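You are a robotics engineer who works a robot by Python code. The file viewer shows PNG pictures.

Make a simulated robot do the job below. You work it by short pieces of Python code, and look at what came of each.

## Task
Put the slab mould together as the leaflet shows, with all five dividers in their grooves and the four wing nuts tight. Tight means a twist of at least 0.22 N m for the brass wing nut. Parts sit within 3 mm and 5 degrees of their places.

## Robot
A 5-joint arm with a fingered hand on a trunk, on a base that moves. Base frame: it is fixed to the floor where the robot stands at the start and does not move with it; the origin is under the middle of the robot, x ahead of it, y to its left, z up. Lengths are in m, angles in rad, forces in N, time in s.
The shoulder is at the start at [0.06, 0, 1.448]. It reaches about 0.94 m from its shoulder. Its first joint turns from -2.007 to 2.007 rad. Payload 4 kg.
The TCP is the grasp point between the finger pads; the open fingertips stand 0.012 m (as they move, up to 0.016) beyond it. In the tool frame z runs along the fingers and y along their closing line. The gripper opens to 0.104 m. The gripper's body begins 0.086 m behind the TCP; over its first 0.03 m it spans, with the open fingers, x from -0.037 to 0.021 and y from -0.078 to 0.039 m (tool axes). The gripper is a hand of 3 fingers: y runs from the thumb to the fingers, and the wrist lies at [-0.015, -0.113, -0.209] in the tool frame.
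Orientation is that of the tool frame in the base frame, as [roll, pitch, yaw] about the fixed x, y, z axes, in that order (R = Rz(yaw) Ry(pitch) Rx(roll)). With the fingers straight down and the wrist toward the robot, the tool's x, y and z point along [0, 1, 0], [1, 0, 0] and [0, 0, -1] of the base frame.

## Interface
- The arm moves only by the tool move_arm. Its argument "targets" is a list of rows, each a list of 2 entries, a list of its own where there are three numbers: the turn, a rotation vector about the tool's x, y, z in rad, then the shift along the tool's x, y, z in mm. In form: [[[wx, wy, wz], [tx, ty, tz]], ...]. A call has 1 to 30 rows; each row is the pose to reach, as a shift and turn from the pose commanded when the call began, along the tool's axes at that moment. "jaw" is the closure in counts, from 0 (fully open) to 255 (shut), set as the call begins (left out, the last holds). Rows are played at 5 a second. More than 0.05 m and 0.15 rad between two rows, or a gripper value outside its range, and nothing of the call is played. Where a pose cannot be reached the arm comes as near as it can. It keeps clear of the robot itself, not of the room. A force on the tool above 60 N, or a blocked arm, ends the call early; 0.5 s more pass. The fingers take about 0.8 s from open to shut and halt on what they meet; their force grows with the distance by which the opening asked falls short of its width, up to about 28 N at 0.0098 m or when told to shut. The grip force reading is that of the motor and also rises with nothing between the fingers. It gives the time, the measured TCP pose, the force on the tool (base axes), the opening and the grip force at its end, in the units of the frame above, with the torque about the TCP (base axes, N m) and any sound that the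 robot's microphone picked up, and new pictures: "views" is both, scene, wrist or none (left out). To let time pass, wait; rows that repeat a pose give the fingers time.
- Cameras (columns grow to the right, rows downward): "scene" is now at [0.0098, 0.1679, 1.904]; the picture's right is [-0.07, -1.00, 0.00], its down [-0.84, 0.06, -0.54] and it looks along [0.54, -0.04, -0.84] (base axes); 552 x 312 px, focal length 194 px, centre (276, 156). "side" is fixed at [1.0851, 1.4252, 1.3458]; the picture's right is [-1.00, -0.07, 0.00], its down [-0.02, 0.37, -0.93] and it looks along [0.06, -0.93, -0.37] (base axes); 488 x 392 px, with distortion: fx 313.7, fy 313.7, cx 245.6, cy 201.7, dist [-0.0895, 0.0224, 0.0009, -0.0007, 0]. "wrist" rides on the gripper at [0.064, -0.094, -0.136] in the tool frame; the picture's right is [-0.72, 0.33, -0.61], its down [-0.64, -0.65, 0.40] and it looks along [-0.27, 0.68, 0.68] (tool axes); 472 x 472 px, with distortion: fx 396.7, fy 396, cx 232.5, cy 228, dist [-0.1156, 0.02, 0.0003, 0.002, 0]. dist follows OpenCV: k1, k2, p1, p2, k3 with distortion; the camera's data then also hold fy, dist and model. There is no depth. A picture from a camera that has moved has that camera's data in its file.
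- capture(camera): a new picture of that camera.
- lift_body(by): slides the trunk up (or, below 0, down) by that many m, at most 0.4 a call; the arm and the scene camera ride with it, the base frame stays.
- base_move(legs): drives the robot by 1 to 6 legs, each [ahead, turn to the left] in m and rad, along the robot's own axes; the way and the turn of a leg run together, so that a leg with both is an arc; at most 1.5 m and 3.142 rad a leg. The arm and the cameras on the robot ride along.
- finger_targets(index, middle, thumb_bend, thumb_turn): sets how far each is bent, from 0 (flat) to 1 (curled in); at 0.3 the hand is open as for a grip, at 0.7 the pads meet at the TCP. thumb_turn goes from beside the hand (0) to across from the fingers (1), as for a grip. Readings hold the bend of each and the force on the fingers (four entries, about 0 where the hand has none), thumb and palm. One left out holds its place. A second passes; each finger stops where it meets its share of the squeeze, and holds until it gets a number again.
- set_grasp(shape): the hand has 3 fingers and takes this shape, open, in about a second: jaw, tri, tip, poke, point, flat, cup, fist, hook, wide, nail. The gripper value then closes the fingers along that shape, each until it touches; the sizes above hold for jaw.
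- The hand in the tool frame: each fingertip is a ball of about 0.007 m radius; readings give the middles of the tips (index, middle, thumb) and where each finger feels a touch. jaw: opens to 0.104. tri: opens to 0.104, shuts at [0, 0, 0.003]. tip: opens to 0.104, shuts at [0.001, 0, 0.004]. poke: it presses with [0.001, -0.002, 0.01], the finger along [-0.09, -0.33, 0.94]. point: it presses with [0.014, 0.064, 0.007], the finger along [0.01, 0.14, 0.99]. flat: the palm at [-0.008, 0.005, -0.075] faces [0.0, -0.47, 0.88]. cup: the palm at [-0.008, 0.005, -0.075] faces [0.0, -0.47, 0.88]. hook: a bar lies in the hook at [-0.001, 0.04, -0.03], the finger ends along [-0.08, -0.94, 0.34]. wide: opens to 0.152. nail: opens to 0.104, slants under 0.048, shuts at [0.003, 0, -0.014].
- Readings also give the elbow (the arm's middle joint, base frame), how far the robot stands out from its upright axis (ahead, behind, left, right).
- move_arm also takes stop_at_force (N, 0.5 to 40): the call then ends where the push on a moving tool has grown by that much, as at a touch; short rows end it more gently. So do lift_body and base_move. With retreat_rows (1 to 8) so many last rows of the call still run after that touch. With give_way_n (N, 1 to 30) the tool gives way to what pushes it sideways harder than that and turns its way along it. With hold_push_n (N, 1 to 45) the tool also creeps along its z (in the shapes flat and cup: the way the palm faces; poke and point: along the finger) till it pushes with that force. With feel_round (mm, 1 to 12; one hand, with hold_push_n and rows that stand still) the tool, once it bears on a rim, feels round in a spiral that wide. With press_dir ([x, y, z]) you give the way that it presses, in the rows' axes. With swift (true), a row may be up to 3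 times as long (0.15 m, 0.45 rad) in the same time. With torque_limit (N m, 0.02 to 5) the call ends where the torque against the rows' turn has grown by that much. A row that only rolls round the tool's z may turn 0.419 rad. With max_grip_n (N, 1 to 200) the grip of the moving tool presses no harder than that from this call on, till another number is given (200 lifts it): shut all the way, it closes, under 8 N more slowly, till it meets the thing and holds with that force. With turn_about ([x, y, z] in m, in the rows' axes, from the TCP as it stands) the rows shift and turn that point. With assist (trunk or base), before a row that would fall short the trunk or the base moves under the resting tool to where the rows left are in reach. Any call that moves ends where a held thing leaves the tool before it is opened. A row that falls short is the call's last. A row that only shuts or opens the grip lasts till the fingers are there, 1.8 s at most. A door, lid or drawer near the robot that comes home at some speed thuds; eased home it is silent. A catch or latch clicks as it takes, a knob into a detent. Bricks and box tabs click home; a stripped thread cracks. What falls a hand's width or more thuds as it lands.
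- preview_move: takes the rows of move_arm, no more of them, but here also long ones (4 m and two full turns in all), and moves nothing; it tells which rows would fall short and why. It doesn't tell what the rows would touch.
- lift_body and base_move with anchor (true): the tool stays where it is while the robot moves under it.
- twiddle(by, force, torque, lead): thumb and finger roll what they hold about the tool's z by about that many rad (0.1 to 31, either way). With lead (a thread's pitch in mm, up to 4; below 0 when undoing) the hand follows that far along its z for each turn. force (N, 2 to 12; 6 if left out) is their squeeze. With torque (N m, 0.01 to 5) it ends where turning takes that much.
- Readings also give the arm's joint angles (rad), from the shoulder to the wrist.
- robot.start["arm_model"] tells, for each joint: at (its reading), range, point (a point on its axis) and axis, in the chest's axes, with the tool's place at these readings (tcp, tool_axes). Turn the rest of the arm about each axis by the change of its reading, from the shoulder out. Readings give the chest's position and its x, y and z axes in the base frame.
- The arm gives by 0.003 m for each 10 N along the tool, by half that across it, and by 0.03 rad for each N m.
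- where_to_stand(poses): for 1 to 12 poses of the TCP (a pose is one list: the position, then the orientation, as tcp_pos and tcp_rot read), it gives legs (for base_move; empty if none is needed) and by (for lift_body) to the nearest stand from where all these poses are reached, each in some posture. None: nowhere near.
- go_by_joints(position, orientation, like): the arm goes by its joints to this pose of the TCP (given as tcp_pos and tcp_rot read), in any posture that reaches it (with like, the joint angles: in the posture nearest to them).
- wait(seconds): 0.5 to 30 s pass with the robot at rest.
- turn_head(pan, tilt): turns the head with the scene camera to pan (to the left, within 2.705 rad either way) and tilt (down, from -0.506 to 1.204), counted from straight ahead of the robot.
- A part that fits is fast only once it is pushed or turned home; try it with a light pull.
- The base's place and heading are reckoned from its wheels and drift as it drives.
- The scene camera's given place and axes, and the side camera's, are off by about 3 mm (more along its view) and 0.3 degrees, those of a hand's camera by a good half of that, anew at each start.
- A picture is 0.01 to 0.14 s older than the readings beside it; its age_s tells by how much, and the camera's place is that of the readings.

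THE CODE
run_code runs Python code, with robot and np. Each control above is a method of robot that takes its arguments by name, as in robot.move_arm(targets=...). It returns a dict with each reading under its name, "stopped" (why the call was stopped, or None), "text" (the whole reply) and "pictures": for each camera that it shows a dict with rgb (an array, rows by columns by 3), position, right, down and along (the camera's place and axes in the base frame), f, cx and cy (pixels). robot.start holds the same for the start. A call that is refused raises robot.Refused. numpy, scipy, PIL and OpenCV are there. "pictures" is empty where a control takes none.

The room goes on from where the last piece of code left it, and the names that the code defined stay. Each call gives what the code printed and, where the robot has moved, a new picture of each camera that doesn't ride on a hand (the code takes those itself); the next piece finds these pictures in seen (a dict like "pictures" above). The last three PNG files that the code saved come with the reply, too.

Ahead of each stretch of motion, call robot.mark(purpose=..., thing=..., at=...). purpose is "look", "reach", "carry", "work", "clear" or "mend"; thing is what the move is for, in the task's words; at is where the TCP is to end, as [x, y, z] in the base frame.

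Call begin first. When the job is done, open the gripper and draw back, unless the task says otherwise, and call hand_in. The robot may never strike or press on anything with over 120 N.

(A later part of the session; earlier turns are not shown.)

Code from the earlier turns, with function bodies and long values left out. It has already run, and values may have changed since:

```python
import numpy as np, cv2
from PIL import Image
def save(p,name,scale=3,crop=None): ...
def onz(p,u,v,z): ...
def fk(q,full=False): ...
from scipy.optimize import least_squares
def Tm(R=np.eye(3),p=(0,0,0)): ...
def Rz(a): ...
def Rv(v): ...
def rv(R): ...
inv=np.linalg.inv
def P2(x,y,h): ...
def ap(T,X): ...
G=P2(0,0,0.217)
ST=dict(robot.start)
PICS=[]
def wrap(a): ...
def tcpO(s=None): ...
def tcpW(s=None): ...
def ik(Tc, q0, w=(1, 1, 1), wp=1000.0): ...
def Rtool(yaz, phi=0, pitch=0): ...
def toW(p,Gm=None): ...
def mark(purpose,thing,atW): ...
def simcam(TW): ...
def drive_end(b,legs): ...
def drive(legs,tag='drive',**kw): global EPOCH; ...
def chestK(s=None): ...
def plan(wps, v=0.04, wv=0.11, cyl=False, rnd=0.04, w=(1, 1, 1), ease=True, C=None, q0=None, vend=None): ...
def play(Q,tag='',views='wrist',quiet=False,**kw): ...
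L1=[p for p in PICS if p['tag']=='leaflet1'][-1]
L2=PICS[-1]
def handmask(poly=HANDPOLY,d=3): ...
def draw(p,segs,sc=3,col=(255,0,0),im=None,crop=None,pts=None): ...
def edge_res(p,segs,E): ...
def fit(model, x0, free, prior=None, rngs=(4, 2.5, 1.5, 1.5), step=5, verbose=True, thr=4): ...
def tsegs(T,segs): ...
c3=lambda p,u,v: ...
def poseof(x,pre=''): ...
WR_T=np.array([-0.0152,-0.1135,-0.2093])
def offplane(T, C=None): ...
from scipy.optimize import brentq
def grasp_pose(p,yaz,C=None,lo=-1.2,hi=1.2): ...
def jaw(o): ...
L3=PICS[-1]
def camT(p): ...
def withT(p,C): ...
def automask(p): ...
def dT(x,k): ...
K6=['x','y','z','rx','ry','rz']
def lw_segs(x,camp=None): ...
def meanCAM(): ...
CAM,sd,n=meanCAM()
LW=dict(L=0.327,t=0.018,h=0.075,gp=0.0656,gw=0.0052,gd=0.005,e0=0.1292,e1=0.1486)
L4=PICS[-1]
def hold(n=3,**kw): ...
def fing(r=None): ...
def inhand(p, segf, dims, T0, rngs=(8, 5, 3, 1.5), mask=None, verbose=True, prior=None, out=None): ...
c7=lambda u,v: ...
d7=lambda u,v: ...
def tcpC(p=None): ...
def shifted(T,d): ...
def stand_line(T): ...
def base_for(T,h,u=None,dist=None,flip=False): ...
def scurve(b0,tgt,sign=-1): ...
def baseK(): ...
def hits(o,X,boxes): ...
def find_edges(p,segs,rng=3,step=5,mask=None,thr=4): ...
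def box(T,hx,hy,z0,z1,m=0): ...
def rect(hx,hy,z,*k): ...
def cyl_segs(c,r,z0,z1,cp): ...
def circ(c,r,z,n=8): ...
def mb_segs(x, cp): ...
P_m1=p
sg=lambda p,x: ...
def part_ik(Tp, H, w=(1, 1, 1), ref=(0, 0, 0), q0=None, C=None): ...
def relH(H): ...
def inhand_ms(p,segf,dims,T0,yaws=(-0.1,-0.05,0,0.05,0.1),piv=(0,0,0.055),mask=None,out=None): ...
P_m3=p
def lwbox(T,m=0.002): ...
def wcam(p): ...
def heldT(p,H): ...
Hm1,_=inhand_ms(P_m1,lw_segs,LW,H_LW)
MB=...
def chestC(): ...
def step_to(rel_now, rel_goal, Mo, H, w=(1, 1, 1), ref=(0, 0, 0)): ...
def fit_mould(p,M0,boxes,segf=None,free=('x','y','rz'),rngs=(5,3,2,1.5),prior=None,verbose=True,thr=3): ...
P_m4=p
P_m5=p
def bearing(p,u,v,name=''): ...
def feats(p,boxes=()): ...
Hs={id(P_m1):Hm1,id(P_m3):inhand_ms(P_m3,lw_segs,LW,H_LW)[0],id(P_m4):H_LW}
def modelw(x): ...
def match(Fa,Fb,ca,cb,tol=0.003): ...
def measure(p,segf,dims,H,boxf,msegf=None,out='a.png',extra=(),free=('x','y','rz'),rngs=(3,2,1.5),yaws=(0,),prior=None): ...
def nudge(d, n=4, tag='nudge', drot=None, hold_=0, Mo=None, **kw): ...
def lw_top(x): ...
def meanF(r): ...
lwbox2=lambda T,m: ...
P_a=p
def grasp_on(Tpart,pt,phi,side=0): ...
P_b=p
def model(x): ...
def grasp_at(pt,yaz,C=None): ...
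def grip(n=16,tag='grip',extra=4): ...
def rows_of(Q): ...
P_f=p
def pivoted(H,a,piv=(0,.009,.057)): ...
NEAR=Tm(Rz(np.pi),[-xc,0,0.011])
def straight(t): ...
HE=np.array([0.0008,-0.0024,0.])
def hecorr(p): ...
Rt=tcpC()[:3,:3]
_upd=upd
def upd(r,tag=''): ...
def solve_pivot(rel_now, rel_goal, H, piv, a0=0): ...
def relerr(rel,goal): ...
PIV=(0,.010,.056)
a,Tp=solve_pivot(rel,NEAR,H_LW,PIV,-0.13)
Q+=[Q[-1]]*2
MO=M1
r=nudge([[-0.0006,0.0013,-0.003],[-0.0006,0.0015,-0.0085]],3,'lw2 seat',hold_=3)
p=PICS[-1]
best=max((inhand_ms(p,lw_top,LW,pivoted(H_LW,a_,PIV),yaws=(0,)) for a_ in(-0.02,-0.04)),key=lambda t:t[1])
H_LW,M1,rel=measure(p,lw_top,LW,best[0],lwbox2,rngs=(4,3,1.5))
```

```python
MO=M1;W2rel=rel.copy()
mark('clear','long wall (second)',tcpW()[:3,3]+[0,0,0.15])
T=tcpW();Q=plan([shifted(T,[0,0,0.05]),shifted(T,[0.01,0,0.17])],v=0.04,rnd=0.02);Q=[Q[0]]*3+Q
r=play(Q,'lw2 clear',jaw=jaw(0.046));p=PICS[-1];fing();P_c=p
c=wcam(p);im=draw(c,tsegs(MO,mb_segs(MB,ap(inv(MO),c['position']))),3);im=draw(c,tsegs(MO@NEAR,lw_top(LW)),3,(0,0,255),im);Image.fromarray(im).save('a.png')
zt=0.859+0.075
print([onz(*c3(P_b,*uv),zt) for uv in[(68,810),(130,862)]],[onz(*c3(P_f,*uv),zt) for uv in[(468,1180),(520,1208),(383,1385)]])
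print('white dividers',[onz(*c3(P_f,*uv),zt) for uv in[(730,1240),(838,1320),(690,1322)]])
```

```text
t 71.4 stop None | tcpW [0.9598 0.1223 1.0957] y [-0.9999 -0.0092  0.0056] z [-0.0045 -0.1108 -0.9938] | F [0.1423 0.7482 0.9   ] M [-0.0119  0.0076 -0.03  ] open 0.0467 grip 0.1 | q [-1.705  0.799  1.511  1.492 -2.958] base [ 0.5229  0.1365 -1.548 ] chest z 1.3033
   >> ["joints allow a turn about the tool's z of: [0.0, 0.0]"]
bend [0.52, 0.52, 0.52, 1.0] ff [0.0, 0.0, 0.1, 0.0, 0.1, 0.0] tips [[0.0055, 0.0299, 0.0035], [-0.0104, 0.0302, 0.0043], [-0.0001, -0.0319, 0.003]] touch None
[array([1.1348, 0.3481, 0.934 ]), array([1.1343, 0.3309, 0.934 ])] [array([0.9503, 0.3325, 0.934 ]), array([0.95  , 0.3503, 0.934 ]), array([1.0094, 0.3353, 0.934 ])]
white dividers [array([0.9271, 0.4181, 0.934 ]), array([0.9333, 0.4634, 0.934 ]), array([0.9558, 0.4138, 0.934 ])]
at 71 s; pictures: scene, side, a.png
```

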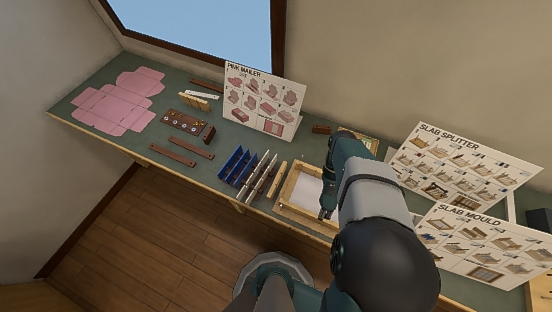

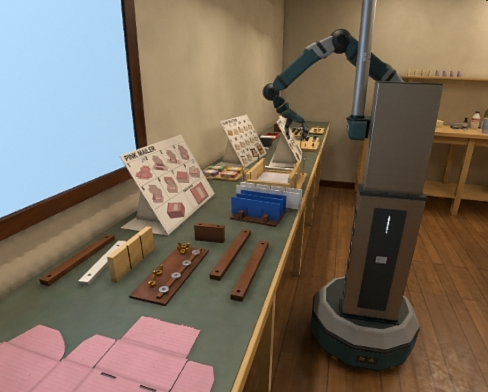

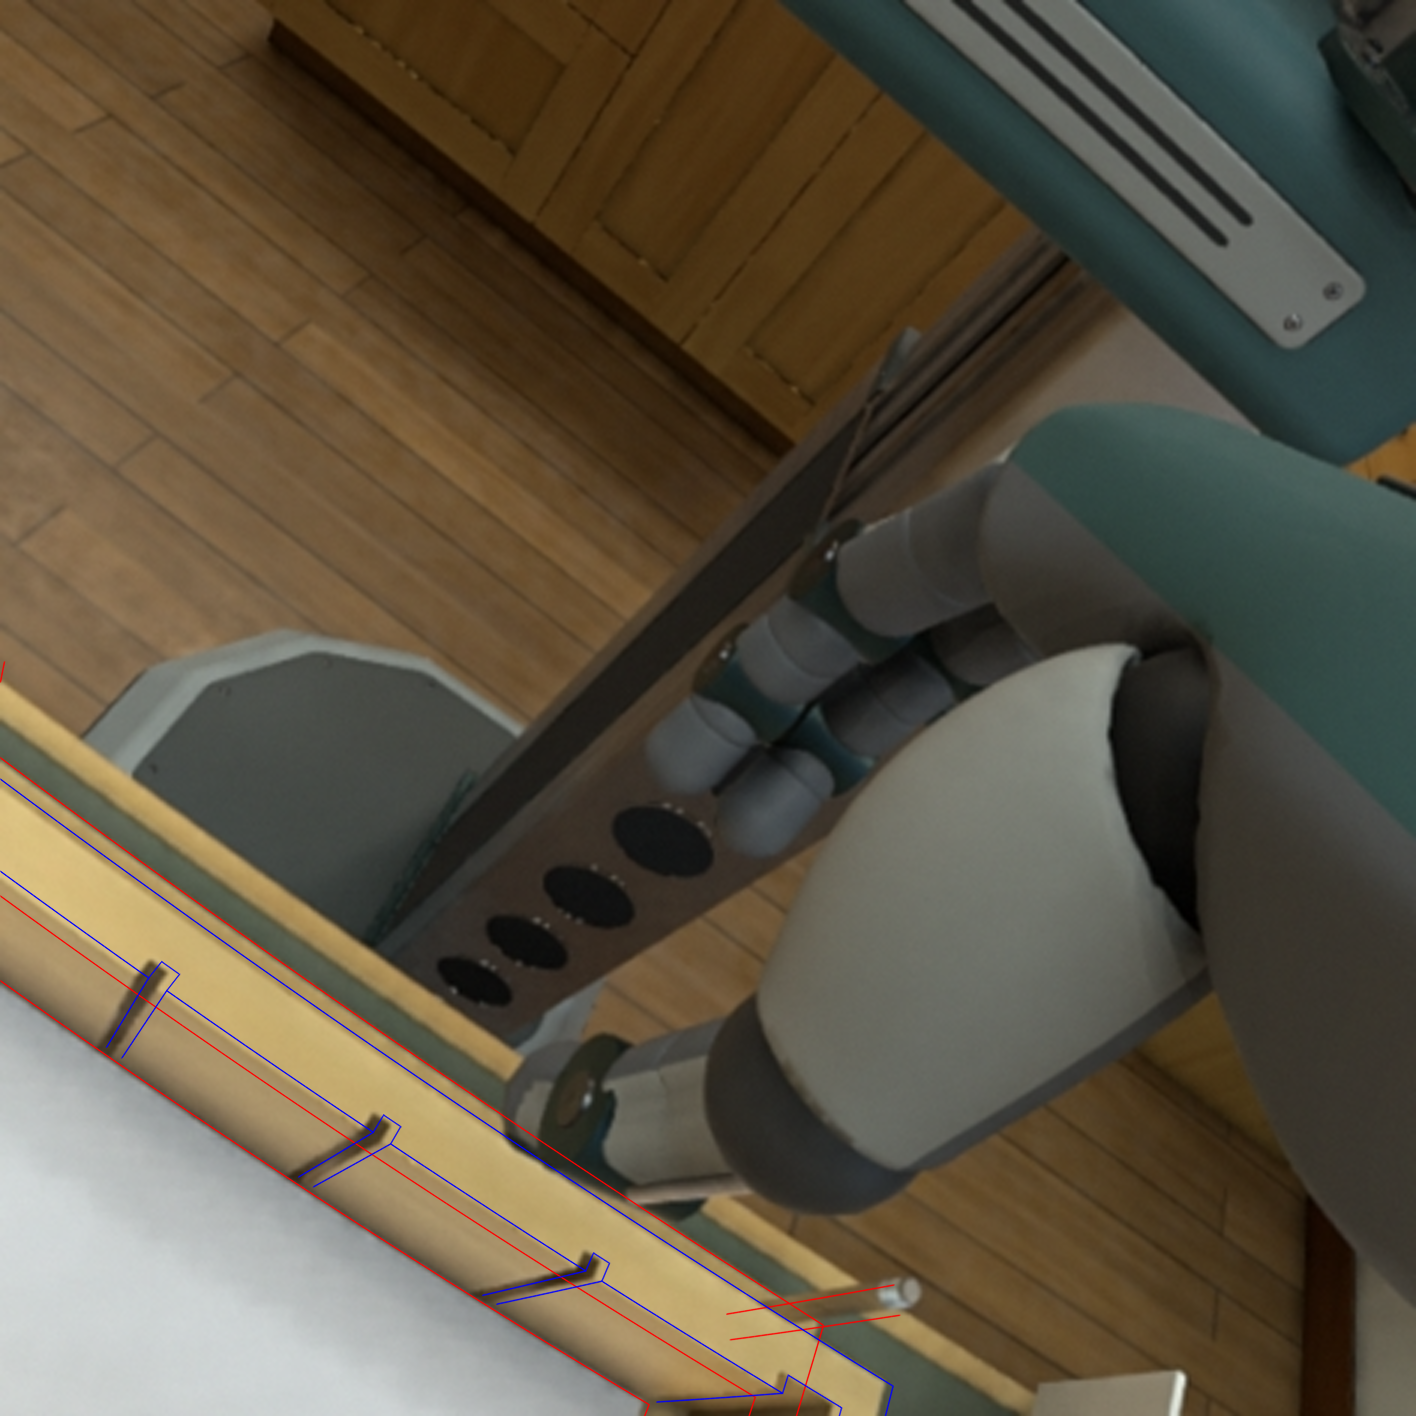

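```python
import time
from scipy.sparse import lil_matrix
def avgT(p):
    A=camT(p)@inv(CAM);B=tcpO(p['st']);D=inv(A)@B
    return A@Tm(Rv(rv(D[:3,:3])*0.5),D[:3,3]*0.5)
bytag=lambda t:[q for q in PICS if q['tag']==t and q['cam']=='wrist'][-1]
P_n=[q for q in PICS if q['cam']=='wrist' and q['epoch']==4][0]
def Hof(p,H0,segf=lw_segs): return inhand_ms(p,segf,LW,H0,yaws=(0,-0.05,0.05))[0]
Hn=Tm(p=HE)
views=[dict(p=L1,o=['w1']),dict(p=L2,o=['w1','m']),dict(p=L3,o=['w1']),dict(p=L4,o=['w1']),
 dict(p=P_m1,o=['m','w2'],H=Hn@Hm1),dict(p=P_m3,o=['m','w2'],H=Hn@Hs[id(P_m3)]),dict(p=P_m5,o=['m','w2'],H=Hn@Hs[id(P_m4)]),dict(p=P_a,o=['m','far','w2']),
 dict(p=P_b,o=['m','far','w2']),dict(p=bytag('lw2 pre'),o=['w2']),dict(p=bytag('lw2 down'),o=['w2']),dict(p=P_f,o=['m'],H=Hof(P_f,pivoted(H_LW,0.11,PIV))),
 dict(p=P_n,o=['m'],H=Hof(P_n,pivoted(H_LW,0.12,PIV))),dict(p=bytag('lw2 over'),o=['m'],H=Hof(bytag('lw2 over'),pivoted(H_LW,0.14,PIV))),dict(p=bytag('lw2 seat'),o=['m','near']),dict(p=P_c,o=['m','near'])]
X=dict(zt=0.858,w1u=0.9125,w1v=-0.277,w1yaw=-0.026,w2u=1.239,w2v=0.386,w2yaw=-0.037,mu=1.049,mv=0.131,myaw=-0.021,faru=0.0981,farv=-0.0004,nearu=-0.0981,nearv=0.0002,df=0,dcx=0,dcy=0);X.update(LW);X.update(MB)
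PR=dict(faru=(0.0983,0.0005),nearu=(-0.0983,0.0005),farv=(0,0.0007),nearv=(0,0.0007),hf=(0.011,0.001),hb=(0.015,0.001),df=(0,0.3),dcx=(0,0.5),dcy=(0,0.5))
for k in K6: X['he'+k]=0;PR['he'+k]=(0,0.002 if len(k)==1 else 0.01)
for e in(1,3,4):
    for k in('x','y','rz'): X['e%d%s'%(e,k)]=0
X.update(e1x=-0.001,e1y=-0.004,e3y=0.003)
for i,V_ in enumerate(views):
    V_['T']=G@avgT(V_['p']);V_['mk']=automask(V_['p']);withT(V_['p'],np.eye(4))
    for k in K6: X['v%d%s'%(i,k)]=0;PR['v%d%s'%(i,k)]=(0,0.0005 if len(k)==1 else 0.0012)
def vmodel(x,i,occl=True):
    V_=views[i];p=V_['p'];e=p['epoch'];c0=Tm(p=[1.05,0.13,0]);E_=c0@dT(x,'e%d'%e)@inv(c0)
    Cc=E_@V_['T']@dT(x,'v%d'%i)@dT(x,'he')@CAM;c=withT(p,Cc);c['f']=p['f']+x['df'];c['fy']=p['fy']+x['df'];c['cx']=p['cx']+x['dcx'];c['cy']=p['cy']+x['dcy']
    P=lambda n:Tm(Rz(x[n+'yaw']),[x[n+'u'],x[n+'v'],x['zt']]);M=P('m');out=[];d=dict(x,hw=x['hb'])
    bx=[lwbox(Cc@inv(CAM)@V_['H'],0.001)] if 'H' in V_ else []
    Ts={'far':M@Tm(p=[x['faru'],x['farv'],x['hf']]),'near':M@Tm(Rz(np.pi),[x['nearu'],x['nearv'],x['hf']])}
    wb=[lwbox2(Ts[k],0.0003) for k in Ts if k in V_['o']]
    for o in V_['o']:
        if o=='m': out.append((c,tsegs(M,mb_segs(d,V_.setdefault('cp',ap(inv(M),c['position'])))),(V_['mk'],bx+wb)))
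        elif o in Ts: out.append((c,tsegs(Ts[o],lw_top(x)),(V_['mk'],bx)))
        else: out.append((c,tsegs(P(o),lw_segs(x)),(V_['mk'],bx+wb)))
    return out
def bundle(X,free,rng,nf=8):
    Es=[[find_edges(c,s,rng,7,m,4) for c,s,m in vmodel(X,i)] for i in range(len(views))];pk=[k for k in PR if k in free]
    def f(z):
        y=dict(X);y.update(zip(free,z));r=[edge_res(c,s,E) for i in range(len(views)) for (c,s,m),E in zip(vmodel(y,i),Es[i])]
        r=np.concatenate(r);r=np.sign(r)*0.35*np.sqrt(np.log1p((r/0.35)**2))
        return np.r_[r,[(y[k]-PR[k][0])/PR[k][1]*0.5 for k in pk]]
    ns=[sum(len(E) for E in e) for e in Es];off=np.r_[0,np.cumsum(ns)];Sp=np.zeros((off[-1]+len(pk),len(free)),int)
    for j,k in enumerate(free):
        if k[0]=='v' and k[1].isdigit(): i=int(''.join(ch for ch in k if ch.isdigit()));Sp[off[i]:off[i+1],j]=1
        else: Sp[:off[-1],j]=1
        if k in pk: Sp[off[-1]+pk.index(k),j]=1
    from scipy.optimize._numdiff import approx_derivative,group_columns
    from scipy.sparse import csc_matrix
    Ss=csc_matrix(Sp);gr=group_columns(Ss);jac=lambda z:approx_derivative(f,z,'2-point',abs_step=1e-6,sparsity=(Ss,gr)).toarray()
    r=least_squares(f,[X[k] for k in free],jac=jac,x_scale='jac',max_nfev=nf);X=dict(X);X.update(zip(free,r.x))
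    sd=dict(zip(free,0.5*np.sqrt(np.diag(np.linalg.pinv(r.jac.T@r.jac)))));print('cost',r.cost,'n',ns,'med',np.median(np.abs(r.fun[:off[-1]])));return X,sd
t0=time.time()
free1=[k for k in X if k not in LW and k not in MB and k not in('df','dcx','dcy')]
X,sd=bundle(X,free1,5,6);X,sd=bundle(X,free1,3,6);print(time.time()-t0)
print({k:round(X[k],4) for k in free1 if not(k[0]=='v' and k[1].isdigit())})
```

```text
cost 179.05922060119062 n [55, 213, 132, 148, 134, 102, 121, 213, 306, 191, 197, 95, 122, 60, 210, 151] med 0.17954889470031532
cost 75.50256215027625 n [59, 215, 132, 140, 135, 101, 123, 215, 306, 188, 124, 98, 125, 64, 215, 186] med 0.1370563382086547
4.759631872177124
{'zt': np.float64(0.858), 'w1u': np.float64(0.9123), 'w1v': np.float64(-0.2783), 'w1yaw': np.float64(-0.0251), 'w2u': np.float64(1.2387), 'w2v': np.float64(0.3862), 'w2yaw': np.float64(-0.0367), 'mu': np.float64(1.049), 'mv': np.float64(0.1308), 'myaw': np.float64(-0.0211), 'faru': np.float64(0.0981), 'farv': np.float64(-0.0003), 'nearu': np.float64(-0.0984), 'nearv': np.float64(0.0), 'hex': np.float64(0.0), 'hey': np.float64(0.0001), 'hez': np.float64(0.0), 'herx': np.float64(-0.0001), 'hery': np.float64(-0.001), 'herz': np.float64(0.0005), 'e1x': np.float64(-0.0009), 'e1y': np.float64(-0.0041), 'e1rz': np.float64(0.0004), 'e3x': np.float64(0.0001), 'e3y': np.float64(0.003), 'e3rz': np.float64(-0.0012), 'e4x': np.float64(-0.0001), 'e4y': np.float64(0.0003), 'e4rz': np.float64(-0.0015)}
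at 71 s; pictures: none, as the robot has not moved
```

```python
from scipy.optimize._numdiff import approx_derivative,group_columns
from scipy.sparse import csc_matrix
def isv(k): return k[0]=='v' and k[1].isdigit()
def bundle(X,free,rng,it=4):
    Es=[[find_edges(c,s,rng,7,m,4) for c,s,m in vmodel(X,i)] for i in range(len(views))];pk=[k for k in PR if k in free]
    def f(z):
        y=dict(X);y.update(zip(free,z));r=[edge_res(c,s,E) for i in range(len(views)) for (c,s,m),E in zip(vmodel(y,i),Es[i])]
        return np.r_[np.concatenate(r),[(y[k]-PR[k][0])/PR[k][1]*0.5 for k in pk]]
    ns=[sum(len(E) for E in e) for e in Es];off=np.r_[0,np.cumsum(ns)];Sp=np.zeros((off[-1]+len(pk),len(free)),int)
    for j,k in enumerate(free):
        if isv(k): i=int(''.join(ch for ch in k if ch.isdigit()));Sp[off[i]:off[i+1],j]=1
        else: Sp[:off[-1],j]=1
        if k in pk: Sp[off[-1]+pk.index(k),j]=1
    Ss=csc_matrix(Sp);gr=group_columns(Ss);z=np.array([X[k] for k in free],float)
    J=approx_derivative(f,z,'2-point',abs_step=1e-6,sparsity=(Ss,gr)).toarray()
    for n in range(it*3):
        r=f(z);c=max(0.3,rng/2*0.6**n);w_=np.ones(len(r));w_[:off[-1]]=1/(1+(r[:off[-1]]/c)**2)
        A=J.T@(J*w_[:,None]);z=z-np.linalg.solve(A+1e-9*np.diag(np.diag(A))+1e-6*np.eye(len(z)),J.T@(w_*r))
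    X=dict(X);X.update(zip(free,z));sd=dict(zip(free,0.5*np.sqrt(np.diag(np.linalg.pinv(A)))))
    print('med',np.median(np.abs(r[:off[-1]])),'prior cost',(r[off[-1]:]**2).sum()*4,len(pk),[round(float(np.median(np.abs(r[off[i]:off[i+1]]))),2) for i in range(len(views))]);return X,sd
def rep(X,sd): print(' '.join('%s=%.4f(%.4f)'%(k,X[k],sd[k]) for k in sd if not isv(k)))
for rng in(5,3,2): X,sd=bundle(X,free1,rng)
rep(X,sd)
free2=free1+[k for k in list(LW)+list(MB) if k not in('hw','hs','sr')]
X2=X
for rng in(2,1.5): X2,sd=bundle(X2,free2,rng)
rep(X2,sd);print(np.array([[X2['v%d%s'%(i,k)] for k in K6] for i in range(len(views))])*1000)
PR.update(df=(0,3),dcx=(0,5),dcy=(0,5));X3,sd=bundle(X2,free2+['df','dcx','dcy'],1.5);rep(X3,sd)
```

```text
med 0.09441368542478795 prior cost 72.20150976551399 106 [0.13, 0.09, 0.05, 0.05, 0.14, 0.08, 0.07, 0.08, 0.1, 0.09, 0.09, 0.16, 0.18, 0.08, 0.09, 0.14]
med 0.09398870386975394 prior cost 80.61351552792094 106 [0.13, 0.09, 0.06, 0.07, 0.15, 0.08, 0.08, 0.07, 0.09, 0.09, 0.1, 0.15, 0.18, 0.07, 0.09, 0.15]
med 0.09323338196528397 prior cost 80.84395468505386 106 [0.12, 0.09, 0.06, 0.07, 0.14, 0.07, 0.08, 0.07, 0.09, 0.09, 0.09, 0.15, 0.16, 0.07, 0.09, 0.14]
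zt=0.8563(0.0018) w1u=0.9124(0.0015) w1v=-0.2827(0.0007) w1yaw=-0.0233(0.0035) w2u=1.2392(0.0008) w2v=0.3855(0.0007) w2yaw=-0.0389(0.0024) mu=1.0490(0.0004) mv=0.1298(0.0005) myaw=-0.0233(0.0023) faru=0.0982(0.0001) farv=-0.0002(0.0001) nearu=-0.0985(0.0001) nearv=-0.0002(0.0001) hex=-0.0003(0.0005) hey=0.0009(0.0004) hez=0.0017(0.0017) herx=0.0012(0.0006) hery=-0.0020(0.0006) herz=0.0035(0.0022) e1x=-0.0033(0.0013) e1y=-0.0046(0.0007) e1rz=0.0053(0.0026) e3x=0.0006(0.0006) e3y=0.0023(0.0005) e3rz=-0.0004(0.0011) e4x=0.0003(0.0008) e4y=-0.0001(0.0008) e4rz=-0.0018(0.0010)
med 0.07935789257258943 prior cost 63.96948845326354 108 [0.11, 0.09, 0.05, 0.06, 0.14, 0.07, 0.07, 0.07, 0.08, 0.07, 0.08, 0.07, 0.07, 0.06, 0.09, 0.12]
med 0.07854923659773769 prior cost 64.9304340761235 108 [0.12, 0.09, 0.05, 0.06, 0.13, 0.08, 0.07, 0.07, 0.08, 0.07, 0.08, 0.07, 0.06, 0.06, 0.09, 0.13]
zt=0.8596(0.0019) w1u=0.9132(0.0016) w1v=-0.2800(0.0010) w1yaw=-0.0246(0.0035) w2u=1.2375(0.0009) w2v=0.3833(0.0008) w2yaw=-0.0390(0.0026) mu=1.0484(0.0005) mv=0.1293(0.0005) myaw=-0.0228(0.0024) faru=0.0973(0.0002) farv=0.0005(0.0002) nearu=-0.0977(0.0002) nearv=-0.0002(0.0002) hex=-0.0008(0.0005) hey=0.0009(0.0004) hez=0.0007(0.0017) herx=0.0014(0.0008) hery=-0.0013(0.0006) herz=0.0030(0.0023) e1x=-0.0008(0.0014) e1y=-0.0021(0.0010) e1rz=0.0037(0.0025) e3x=-0.0001(0.0007) e3y=0.0004(0.0006) e3rz=-0.0009(0.0011) e4x=-0.0005(0.0008) e4y=-0.0009(0.0008) e4rz=-0.0017(0.0010) L=0.3234(0.0005) t=0.0178(0.0000) h=0.0743(0.0002) gp=0.0649(0.0001) gw=0.0053(0.0000) gd=0.0049(0.0001) e0=0.1279(0.0002) e1=0.1469(0.0002) bx=0.1409(0.0003) by=0.1808(0.0003) hb=0.0148(0.0004) rx_=0.1080(0.0002) ry_=0.1637(0.0003) hf=0.0119(0.0002) wx=0.0883(0.0002) wy=0.1283(0.0002) sx=0.1229(0.0003) sy=0.1448(0.0003)
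[[-0.6017 -0.4665  0.091   0.8873 -1.0208  0.1908]
 [-0.4795  0.2249 -0.3182 -0.5438 -1.0351 -0.3883]
 [-0.1057  0.4231  0.6606 -0.2704  1.4801  0.7748]
 [ 0.9768 -0.0288  0.2819 -0.2918  0.459  -0.547 ]
 [-0.5566 -0.0956 -0.8    -0.4469  0.0622  0.6428]
 [-0.1982 -0.2621  0.0793  0.285  -0.033  -0.1978]
 [ 0.6336  0.4162  0.1699  0.3617 -0.2781 -0.4579]
 [ 0.1207 -0.0836  1.353  -0.0429  0.1501  0.4639]
 [ 0.0124 -0.4859 -0.1039  0.8685  0.5594  0.1126]
 [ 0.2207  0.3204 -0.5534  0.3639 -0.3068 -0.0613]
 [-0.0227  0.1331 -0.7807  0.3273 -0.368  -0.7011]
 [-0.0512 -0.033  -0.0471 -0.1791  0.2023  0.3221]
 [ 0.2291  0.0232 -0.02   -0.2355  0.3901 -0.3208]
 [ 0.4261  0.2883  0.1222  0.1222  0.3585 -0.0222]
 [ 0.698  -0.7887  0.3221 -1.6728  0.1092 -1.1453]
 [-1.3493  0.4658 -0.4165  0.488  -0.7481  1.3772]]
med 0.07666988517647016 prior cost 61.474575736100206 111 [0.11, 0.08, 0.06, 0.06, 0.13, 0.07, 0.07, 0.07, 0.08, 0.07, 0.07, 0.07, 0.06, 0.05, 0.08, 0.13]
zt=0.8596(0.0019) w1u=0.9139(0.0017) w1v=-0.2806(0.0011) w1yaw=-0.0212(0.0038) w2u=1.2373(0.0010) w2v=0.3838(0.0008) w2yaw=-0.0378(0.0026) mu=1.0484(0.0005) mv=0.1294(0.0005) myaw=-0.0212(0.0025) faru=0.0973(0.0002) farv=0.0006(0.0002) nearu=-0.0977(0.0002) nearv=-0.0002(0.0002) hex=0.0005(0.0006) hey=0.0005(0.0006) hez=0.0007(0.0018) herx=0.0028(0.0019) hery=0.0009(0.0011) herz=0.0004(0.0024) e1x=-0.0009(0.0015) e1y=-0.0028(0.0012) e1rz=0.0056(0.0028) e3x=-0.0004(0.0007) e3y=0.0006(0.0006) e3rz=-0.0011(0.0011) e4x=-0.0005(0.0008) e4y=-0.0008(0.0008) e4rz=-0.0017(0.0010) L=0.3236(0.0007) t=0.0179(0.0000) h=0.0743(0.0002) gp=0.0650(0.0001) gw=0.0053(0.0000) gd=0.0050(0.0001) e0=0.1279(0.0003) e1=0.1470(0.0003) bx=0.1410(0.0003) by=0.1810(0.0004) hb=0.0145(0.0004) rx_=0.1081(0.0002) ry_=0.1639(0.0004) hf=0.0119(0.0003)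 wx=0.0884(0.0002) wy=0.1284(0.0003) sx=0.1230(0.0003) sy=0.1450(0.0003) df=0.7111(0.7560) dcx=-1.7401(0.8346) dcy=-0.6793(0.7790)
at 71 s; pictures: none, as the robot has not moved
```

```python
LW=dict(L=0.324,t=0.018,h=0.0744,gp=0.065,gw=0.0053,gd=0.005,e0=0.128,e1=0.147)
MB.update(bx=0.141,by=0.181,hb=0.015,hw=0.015,hf=0.012,rx_=0.108,ry_=0.1638,wx=0.0884,wy=0.1284,sx=0.123,sy=0.145)
xc=0.0978
FAR=Tm(p=[0.0976,0.0003,0.012]);NEAR=Tm(Rz(np.pi),[-0.0979,-0.0002,0.012])
E4=Tm(p=[1.05,0.13,0])@dT(X2,'e4')@Tm(p=[-1.05,-0.13,0]);MO=inv(E4)@Tm(Rz(X2['myaw']),[X2['mu'],X2['mv'],0.859]);print(MO[:3,3],rv(MO[:3,:3]))
EW=dict(L=0.186,t=0.018,h=0.0744,gp=0.030,gw=0.0053,gd=0.005)
def wall_segs(x,cp,cuts,bottom=True,zlo=0.):
    L,t,h,gd=x['L'],x['t'],x['h'],x['gd'];a=L/2;b=t/2;S=[([b,-a,h],[b,a,h])];n=len(cuts);cu=[-a]+list(cuts)+[a]
    fm,fp=cp[0]<-b-0.012,cp[0]>b+0.012
    for i in range(0,n+2,2):
        S.append(([-b,cu[i],h],[-b,cu[i+1],h]))
        if fm and bottom: S.append(([-b,cu[i],0],[-b,cu[i+1],0]))
    if fp and bottom: S.append(([b,-a,0],[b,a,0]))
    for s in(-1,1):
        fe=s*cp[1]>a+0.012
        S.append(([-b,s*a,h],[b,s*a,h]))
        if fe and bottom: S.append(([-b,s*a,0],[b,s*a,0]))
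        if fm or fe: S.append(([-b,s*a,zlo],[-b,s*a,h]))
        if fp or fe: S.append(([b,s*a,zlo],[b,s*a,h]))
    for i in range(1,n+1,2):
        S.append(([-b+gd,cu[i],h],[-b+gd,cu[i+1],h]));thin=cu[i+1]-cu[i]<0.01
        for j,pol in((i,1),(i+1,-1)):
            S.append(([-b,cu[j],h],[-b+gd,cu[j],h]))
            if fm: S.append(([-b,cu[j],zlo],[-b,cu[j],h])+((pol,) if thin else ()))
    return S
def lw_cuts(x): return [-x['e1'],-x['e0']]+[c+s*x['gw']/2 for c in(-x['gp'],0,x['gp']) for s in(-1,1)]+[x['e0'],x['e1']]
def ew_cuts(x): return [c+s*x['gw']/2 for c in(-x['gp'],x['gp']) for s in(-1,1)]
class Part:
    def __init__(s,name,dims,segf,piv): s.name,s.d,s.segf,s.piv=name,dims,segf,np.array(piv,float)
    def segs(s,cp,d=None,**k): return s.segf(d or s.d,cp,**k)
    def box(s,T,m=0.0005): return box(T,s.d['t']/2,s.d['L']/2,0,s.d['h'],m)
pLW=Part('lw',LW,lambda x,cp,**k:wall_segs(x,cp,lw_cuts(x),**k),(0,0,.057))
pEW=Part('ew',EW,lambda x,cp,**k:wall_segs(x,cp,ew_cuts(x),**k),(0,0,.057))
PLACED=[(pLW,FAR),(pLW,NEAR)]
def wcam(p,avg=True):
    return withT(toW(p),p['G']@avgT(p)@CAM) if avg else withT(toW(p),camT(toW(p)))
def heldT(p,H): return p['G']@avgT(p)@H
def mould_items(c,M,mk,boxes,cp=None,placed=None,base=True,d=None):
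    placed=PLACED if placed is None else placed;cp=ap(inv(M),c['position']) if cp is None else cp;out=[]
    bx=[P.box(M@T,0.0006) for P,T in placed]
    if base:
        out.append((c,tsegs(M,mb_segs(d or MB,cp)),(mk,boxes+[(T,[lo[0],lo[1],0.0045],hi) for T,lo,hi in bx])))
    for i,(P,T) in enumerate(placed):
        out.append((c,tsegs(M@T,P.segs(ap(inv(T),cp),bottom=False,zlo=0.008)),(mk,boxes+bx[:i]+bx[i+1:])))
    return out
def drawitems(items,Es=None,sc=3,im=None,col=(255,0,0),vis=True):
    for i,(c,S,m) in enumerate(items):
        im=draw(c,S,sc,col,im,pts=None if Es is None else Es[i][:,2:4])
    return im
def fit_mould(p,M0,boxes=(),free=('x','y','z','rz'),rngs=(5,3,2,1.5),prior=None,verbose=True,**k):
    c=wcam(p);mk=automask(p);cp=ap(inv(M0),c['position'])
    pr={'x':(0,0.005),'y':(0,0.005),'rz':(0,0.01),'z':(0,0.001),'rx':(0,0.002),'ry':(0,0.002)};pr.update(prior or {});pr={a:v for a,v in pr.items() if a in free}
    it0=mould_items(c,M0,mk,list(boxes),cp,**k);M0i=inv(M0)
    def mod(x):
        D=M0@dT(x,'')@M0i;return [(c,tsegs(D,S),(m[0],list(boxes)+[(D@T,lo,hi) for T,lo,hi in m[1][len(boxes):]])) for c,S,m in it0]
    x,Es=fit(mod,{a:0. for a in K6},list(free),pr,rngs=rngs,step=4,thr=3,verbose=verbose)
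    return M0@dT(x,''),mod(x),Es
def fit_part(p,P,T0,free=K6,rngs=(6,4,2,1.5),boxes=(),prior=None,verbose=True,dims=(),**k):
    # T0: pose in W; moves are about the part's grip point
    c=wcam(p);mk=automask(p);cp=ap(inv(T0),c['position']);Tp=Tm(p=P.piv);Tpi=inv(Tp)
    pose=lambda x:T0@Tp@dT(x,'')@Tpi
    mod=lambda x:[(c,tsegs(pose(x),P.segs(cp,x,**k)),(mk,list(boxes)))]
    x,Es=fit(mod,dict(P.d,**{a:0. for a in K6}),list(free)+list(dims),prior,rngs=rngs,step=4,verbose=verbose)
    it=mod(x);sc=int((np.abs(edge_res(c,it[0][1],Es[0]))<0.3).sum())
    return pose(x),it,Es,x,sc
def stand_for(T,flip=False):
    # how far to drive straight so that T lies in the arm's plane
    w_,d=stand_line(T);b=baseK();hd=np.array([np.cos(b[2]),np.sin(b[2])]);sh=b[:2]+0.06*hd
    s=np.linalg.solve(np.array([hd,d]).T,w_[:2]-sh);C=chestK();C[:2,3]+=s[0]*hd;return s[0],s[1],C
def tip_pose(pt,yaz,phi): R=Rtool(yaz,phi);return Tm(R,np.array(pt)-R@[0,0,0.003])
def tip_at(pt,yaz,C=None,lo=-1.2,hi=1.3):
    phi=brentq(lambda f:offplane(tip_pose(pt,yaz,f),C),lo,hi);return tip_pose(pt,yaz,phi),phi
EW1=Tm(Rz(np.pi/2-0.012),[1.042,0.3405,0.859])
Tg=tip_pose(ap(EW1,[0,0,0.056]),-np.pi/2-0.012,0.733);s,dist,Cn=stand_for(Tg);print(s,dist,Cn[:3,3])
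qg,e,er=ik(inv(Cn)@Tg,[-0.7,1.2,0,1.2,0,-0.3,1.]);print(qg,e,er)
LEFT=Tm(Rz(np.pi/2),[0,0.1375,0.012]);Tp=MO@LEFT@inv(inv(Tg)@EW1);s2,dist,Cn2=stand_for(Tp);print(s2,dist,ik(inv(Cn2)@Tp,qg))
im=P_c['rgb'].copy()
for T_,col in((shifted(Tg,[0,0,0.09]),(255,0,0)),(Tg,(0,0,255))):
    c=simcam(T_);c['rgb']=im;im=draw(c,tsegs(EW1,pEW.segs(ap(inv(EW1),c['position']))),1,col,im)
save(im,'a.png',2)
```

```text
[1.0489 0.1302 0.859 ] [ 0.      0.     -0.0211]
-0.8225461890839135 0.5851516277104378 [0.5055 0.958  1.3026]
[-0.6928  1.4036  0.      1.0877  0.     -0.2851  0.9816] 1.2772988903429645e-10 [ 0.0001  0.0001 -0.    ]
-0.7708900127414835 0.6065173978201198 (array([-0.6837,  1.4314,  0.    ,  0.9758,  0.    , -0.201 ,  0.9816]), np.float64(1.223067774645218e-10), array([ 0.0001,  0.0001, -0.    ]))
at 71 s; pictures: a.png
```

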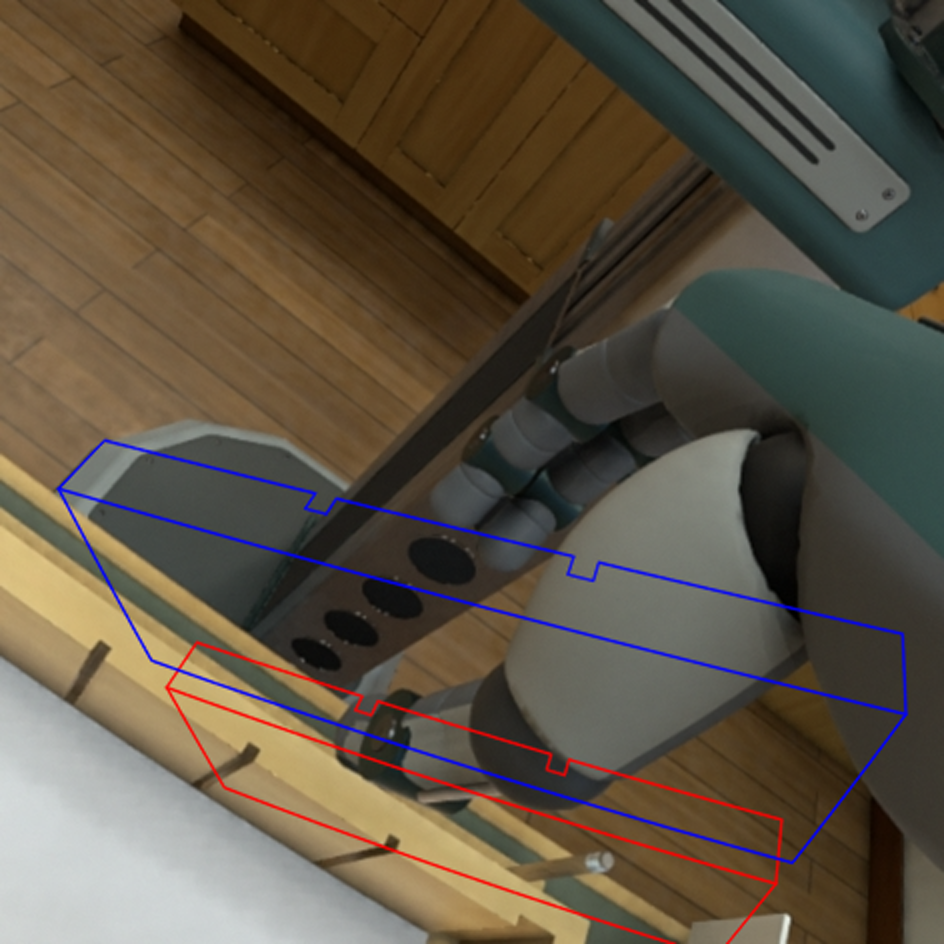

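```python
def arc_for(T,h1):
    # one arc that ends with heading h1 and T in the arm's plane
    w_,d=stand_line(T);b=baseK();t=wrap(h1-b[2])
    def f(s):
        e=drive_end(b,[[s,t]]);sh=e[:2]+0.06*np.array([np.cos(e[2]),np.sin(e[2])]);x=w_[:2]-sh;return x[0]*d[1]-x[1]*d[0]
    s=brentq(f,-1.5,1.5);e=drive_end(b,[[s,t]]);C=P2(*e);C[2,3]=chestK()[2,3];return [[s,t]],C
legs,Cn=arc_for(Tg,-1.585);print(legs,Cn[:3,3])
mark('reach','end wall (first)',Tg[:3,3])
r=drive(legs,'to ew1');print(baseK())
Tg,phi=tip_at(ap(EW1,[0,0,0.056]),-np.pi/2-0.012);print(phi)
qg,e,er=ik(inv(chestK())@shifted(Tg,[-0.01,0.01,0.10]),qg);print(qg,e,er)
Q=plan([qg],v=0.047,wv=0.14,cyl=True);print(len(Q));C=chestK()
print(np.array([np.r_[(C@fk(q))[:3,3],ap(C@fk(q),CAM[:3,3]),ap(C@fk(q),WR_T)] for q in Q[::4]]))
print(robot.preview_move(targets=rows_of(Q[:31]))['text'])
save(r['pictures']['scene'],'a.png',3)
```

```text
[[-0.8078854721458032, np.float64(-0.035692296876975504)]] [0.5202 0.9435 1.3026]
t 75.6 stop None | tcpW [0.9531 0.9085 1.0962] y [-0.9995  0.0303  0.0095] z [-0.013  -0.1154 -0.9932] | F [0.  0.  0.4] M [-0.0043  0.0195 -0.01  ] open 0.0467 grip 0.0 | q [-1.705  0.801  1.511  1.492 -2.957] base [ 0.5195  0.9365 -1.582 ] chest z 1.3029
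[ 0.5177  0.9388 -1.588 ]
0.7452717226336093
[-0.7369  1.0787  0.      1.4589  0.     -0.3395  0.9922] 9.560087041692737e-10 [-0.0007 -0.0004  0.0003]
41
[[0.9531 0.9085 1.0962 1.0497 0.8557 1.2371 1.0694 0.9437 1.3015]
 [0.9793 0.8764 1.0895 1.0353 0.8247 1.2514 1.0756 0.913  1.3047]
 [1.0086 0.831  1.0812 1.0145 0.7951 1.2563 1.0835 0.8669 1.3048]
 [1.0331 0.7803 1.0729 0.9996 0.7737 1.2484 1.0882 0.8119 1.3028]
 [1.0523 0.7248 1.0645 0.9971 0.7544 1.2321 1.0848 0.7499 1.2995]
 [1.0654 0.665  1.0562 1.0074 0.7287 1.213  1.0692 0.685  1.2939]
 [1.0718 0.6017 1.0479 1.0244 0.6896 1.1962 1.0399 0.6229 1.2833]
 [1.071  0.5355 1.0395 1.0374 0.6349 1.1844 0.9994 0.5687 1.2647]
 [1.0625 0.4672 1.0312 1.0361 0.568  1.1766 0.953  0.5243 1.2353]
 [1.0459 0.3978 1.0229 1.0144 0.4961 1.1689 0.9069 0.4881 1.1945]
 [1.03   0.3505 1.0172 0.9877 0.4482 1.161  0.8784 0.466  1.1607]]
every row is in reach
fingertips at the last pose, as now bent (base frame): [[1.174, 0.239, 1.029], [1.16, 0.229, 1.029], [1.131, 0.284, 1.035]]
at 76 s; pictures: scene, side, a.png
```

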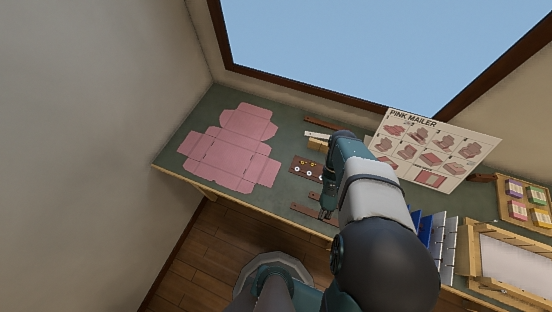

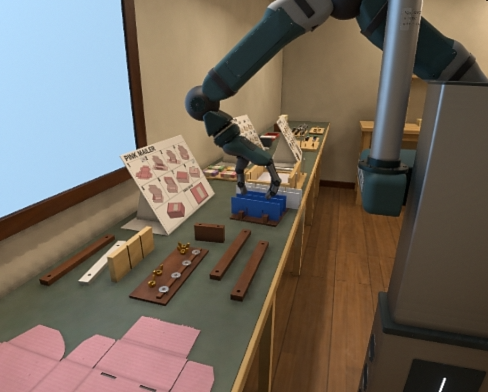

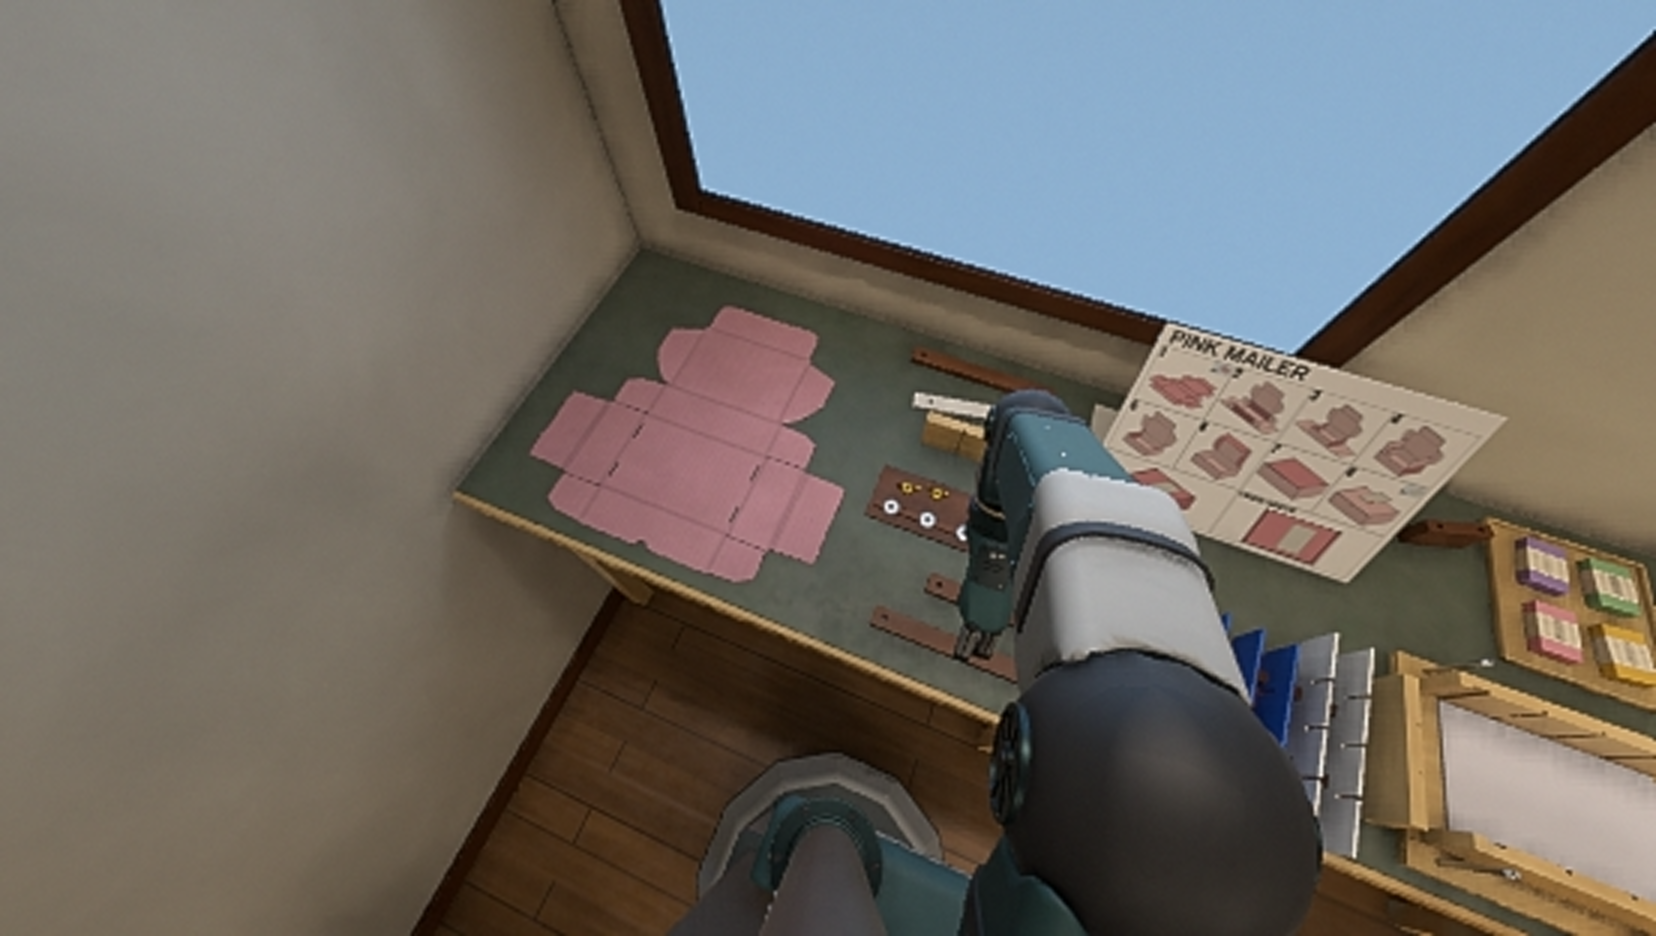

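```python
Qa=plan([Q[27]],v=0.047,wv=0.14,cyl=True);print(len(Qa))
r=play(Qa,'rack view');P_r=PICS[-1];save(P_r,'b.png',3)
r=play(plan([qg],v=0.047,wv=0.14),'ew1 pre');p=PICS[-1];P_e1=p
c=wcam(p);im=drawitems(mould_items(c,MO,None,[]));im=draw(c,tsegs(EW1,pEW.segs(ap(inv(EW1),c['position']))),3,(0,0,255),im);Image.fromarray(im).save('a.png')
```

```text
30
t 82.0 stop None | tcpW [1.0728 0.5504 1.0416] y [ 0.9165 -0.343  -0.2061] z [-0.2265 -0.0198 -0.9738] | F [-0.629   0.0661  0.    ] M [0.0271 0.0162 0.03  ] open 0.0467 grip 0.1 | q [-1.045  0.906  1.41   0.379 -0.227] base [ 0.521   0.9337 -1.591 ] chest z 1.3026
   >> ["joints allow a turn about the tool's z of: [0.0, 0.0]"]
t 85.2 stop None | tcpW [1.0319 0.3514 1.0156] y [-0.0088 -1.      0.0019] z [ 0.6772 -0.0073 -0.7358] | F [-0.3791  0.326   0.3   ] M [-0.0238  0.0152 -0.01  ] open 0.0467 grip 0.0 | q [-0.738  1.079  1.461 -0.342  0.99 ] base [ 0.521   0.9337 -1.591 ] chest z 1.3026
   >> ["joints allow a turn about the tool's z of: [0.0, 0.0]"]
at 85 s; pictures: scene, side, b.png, a.png
```

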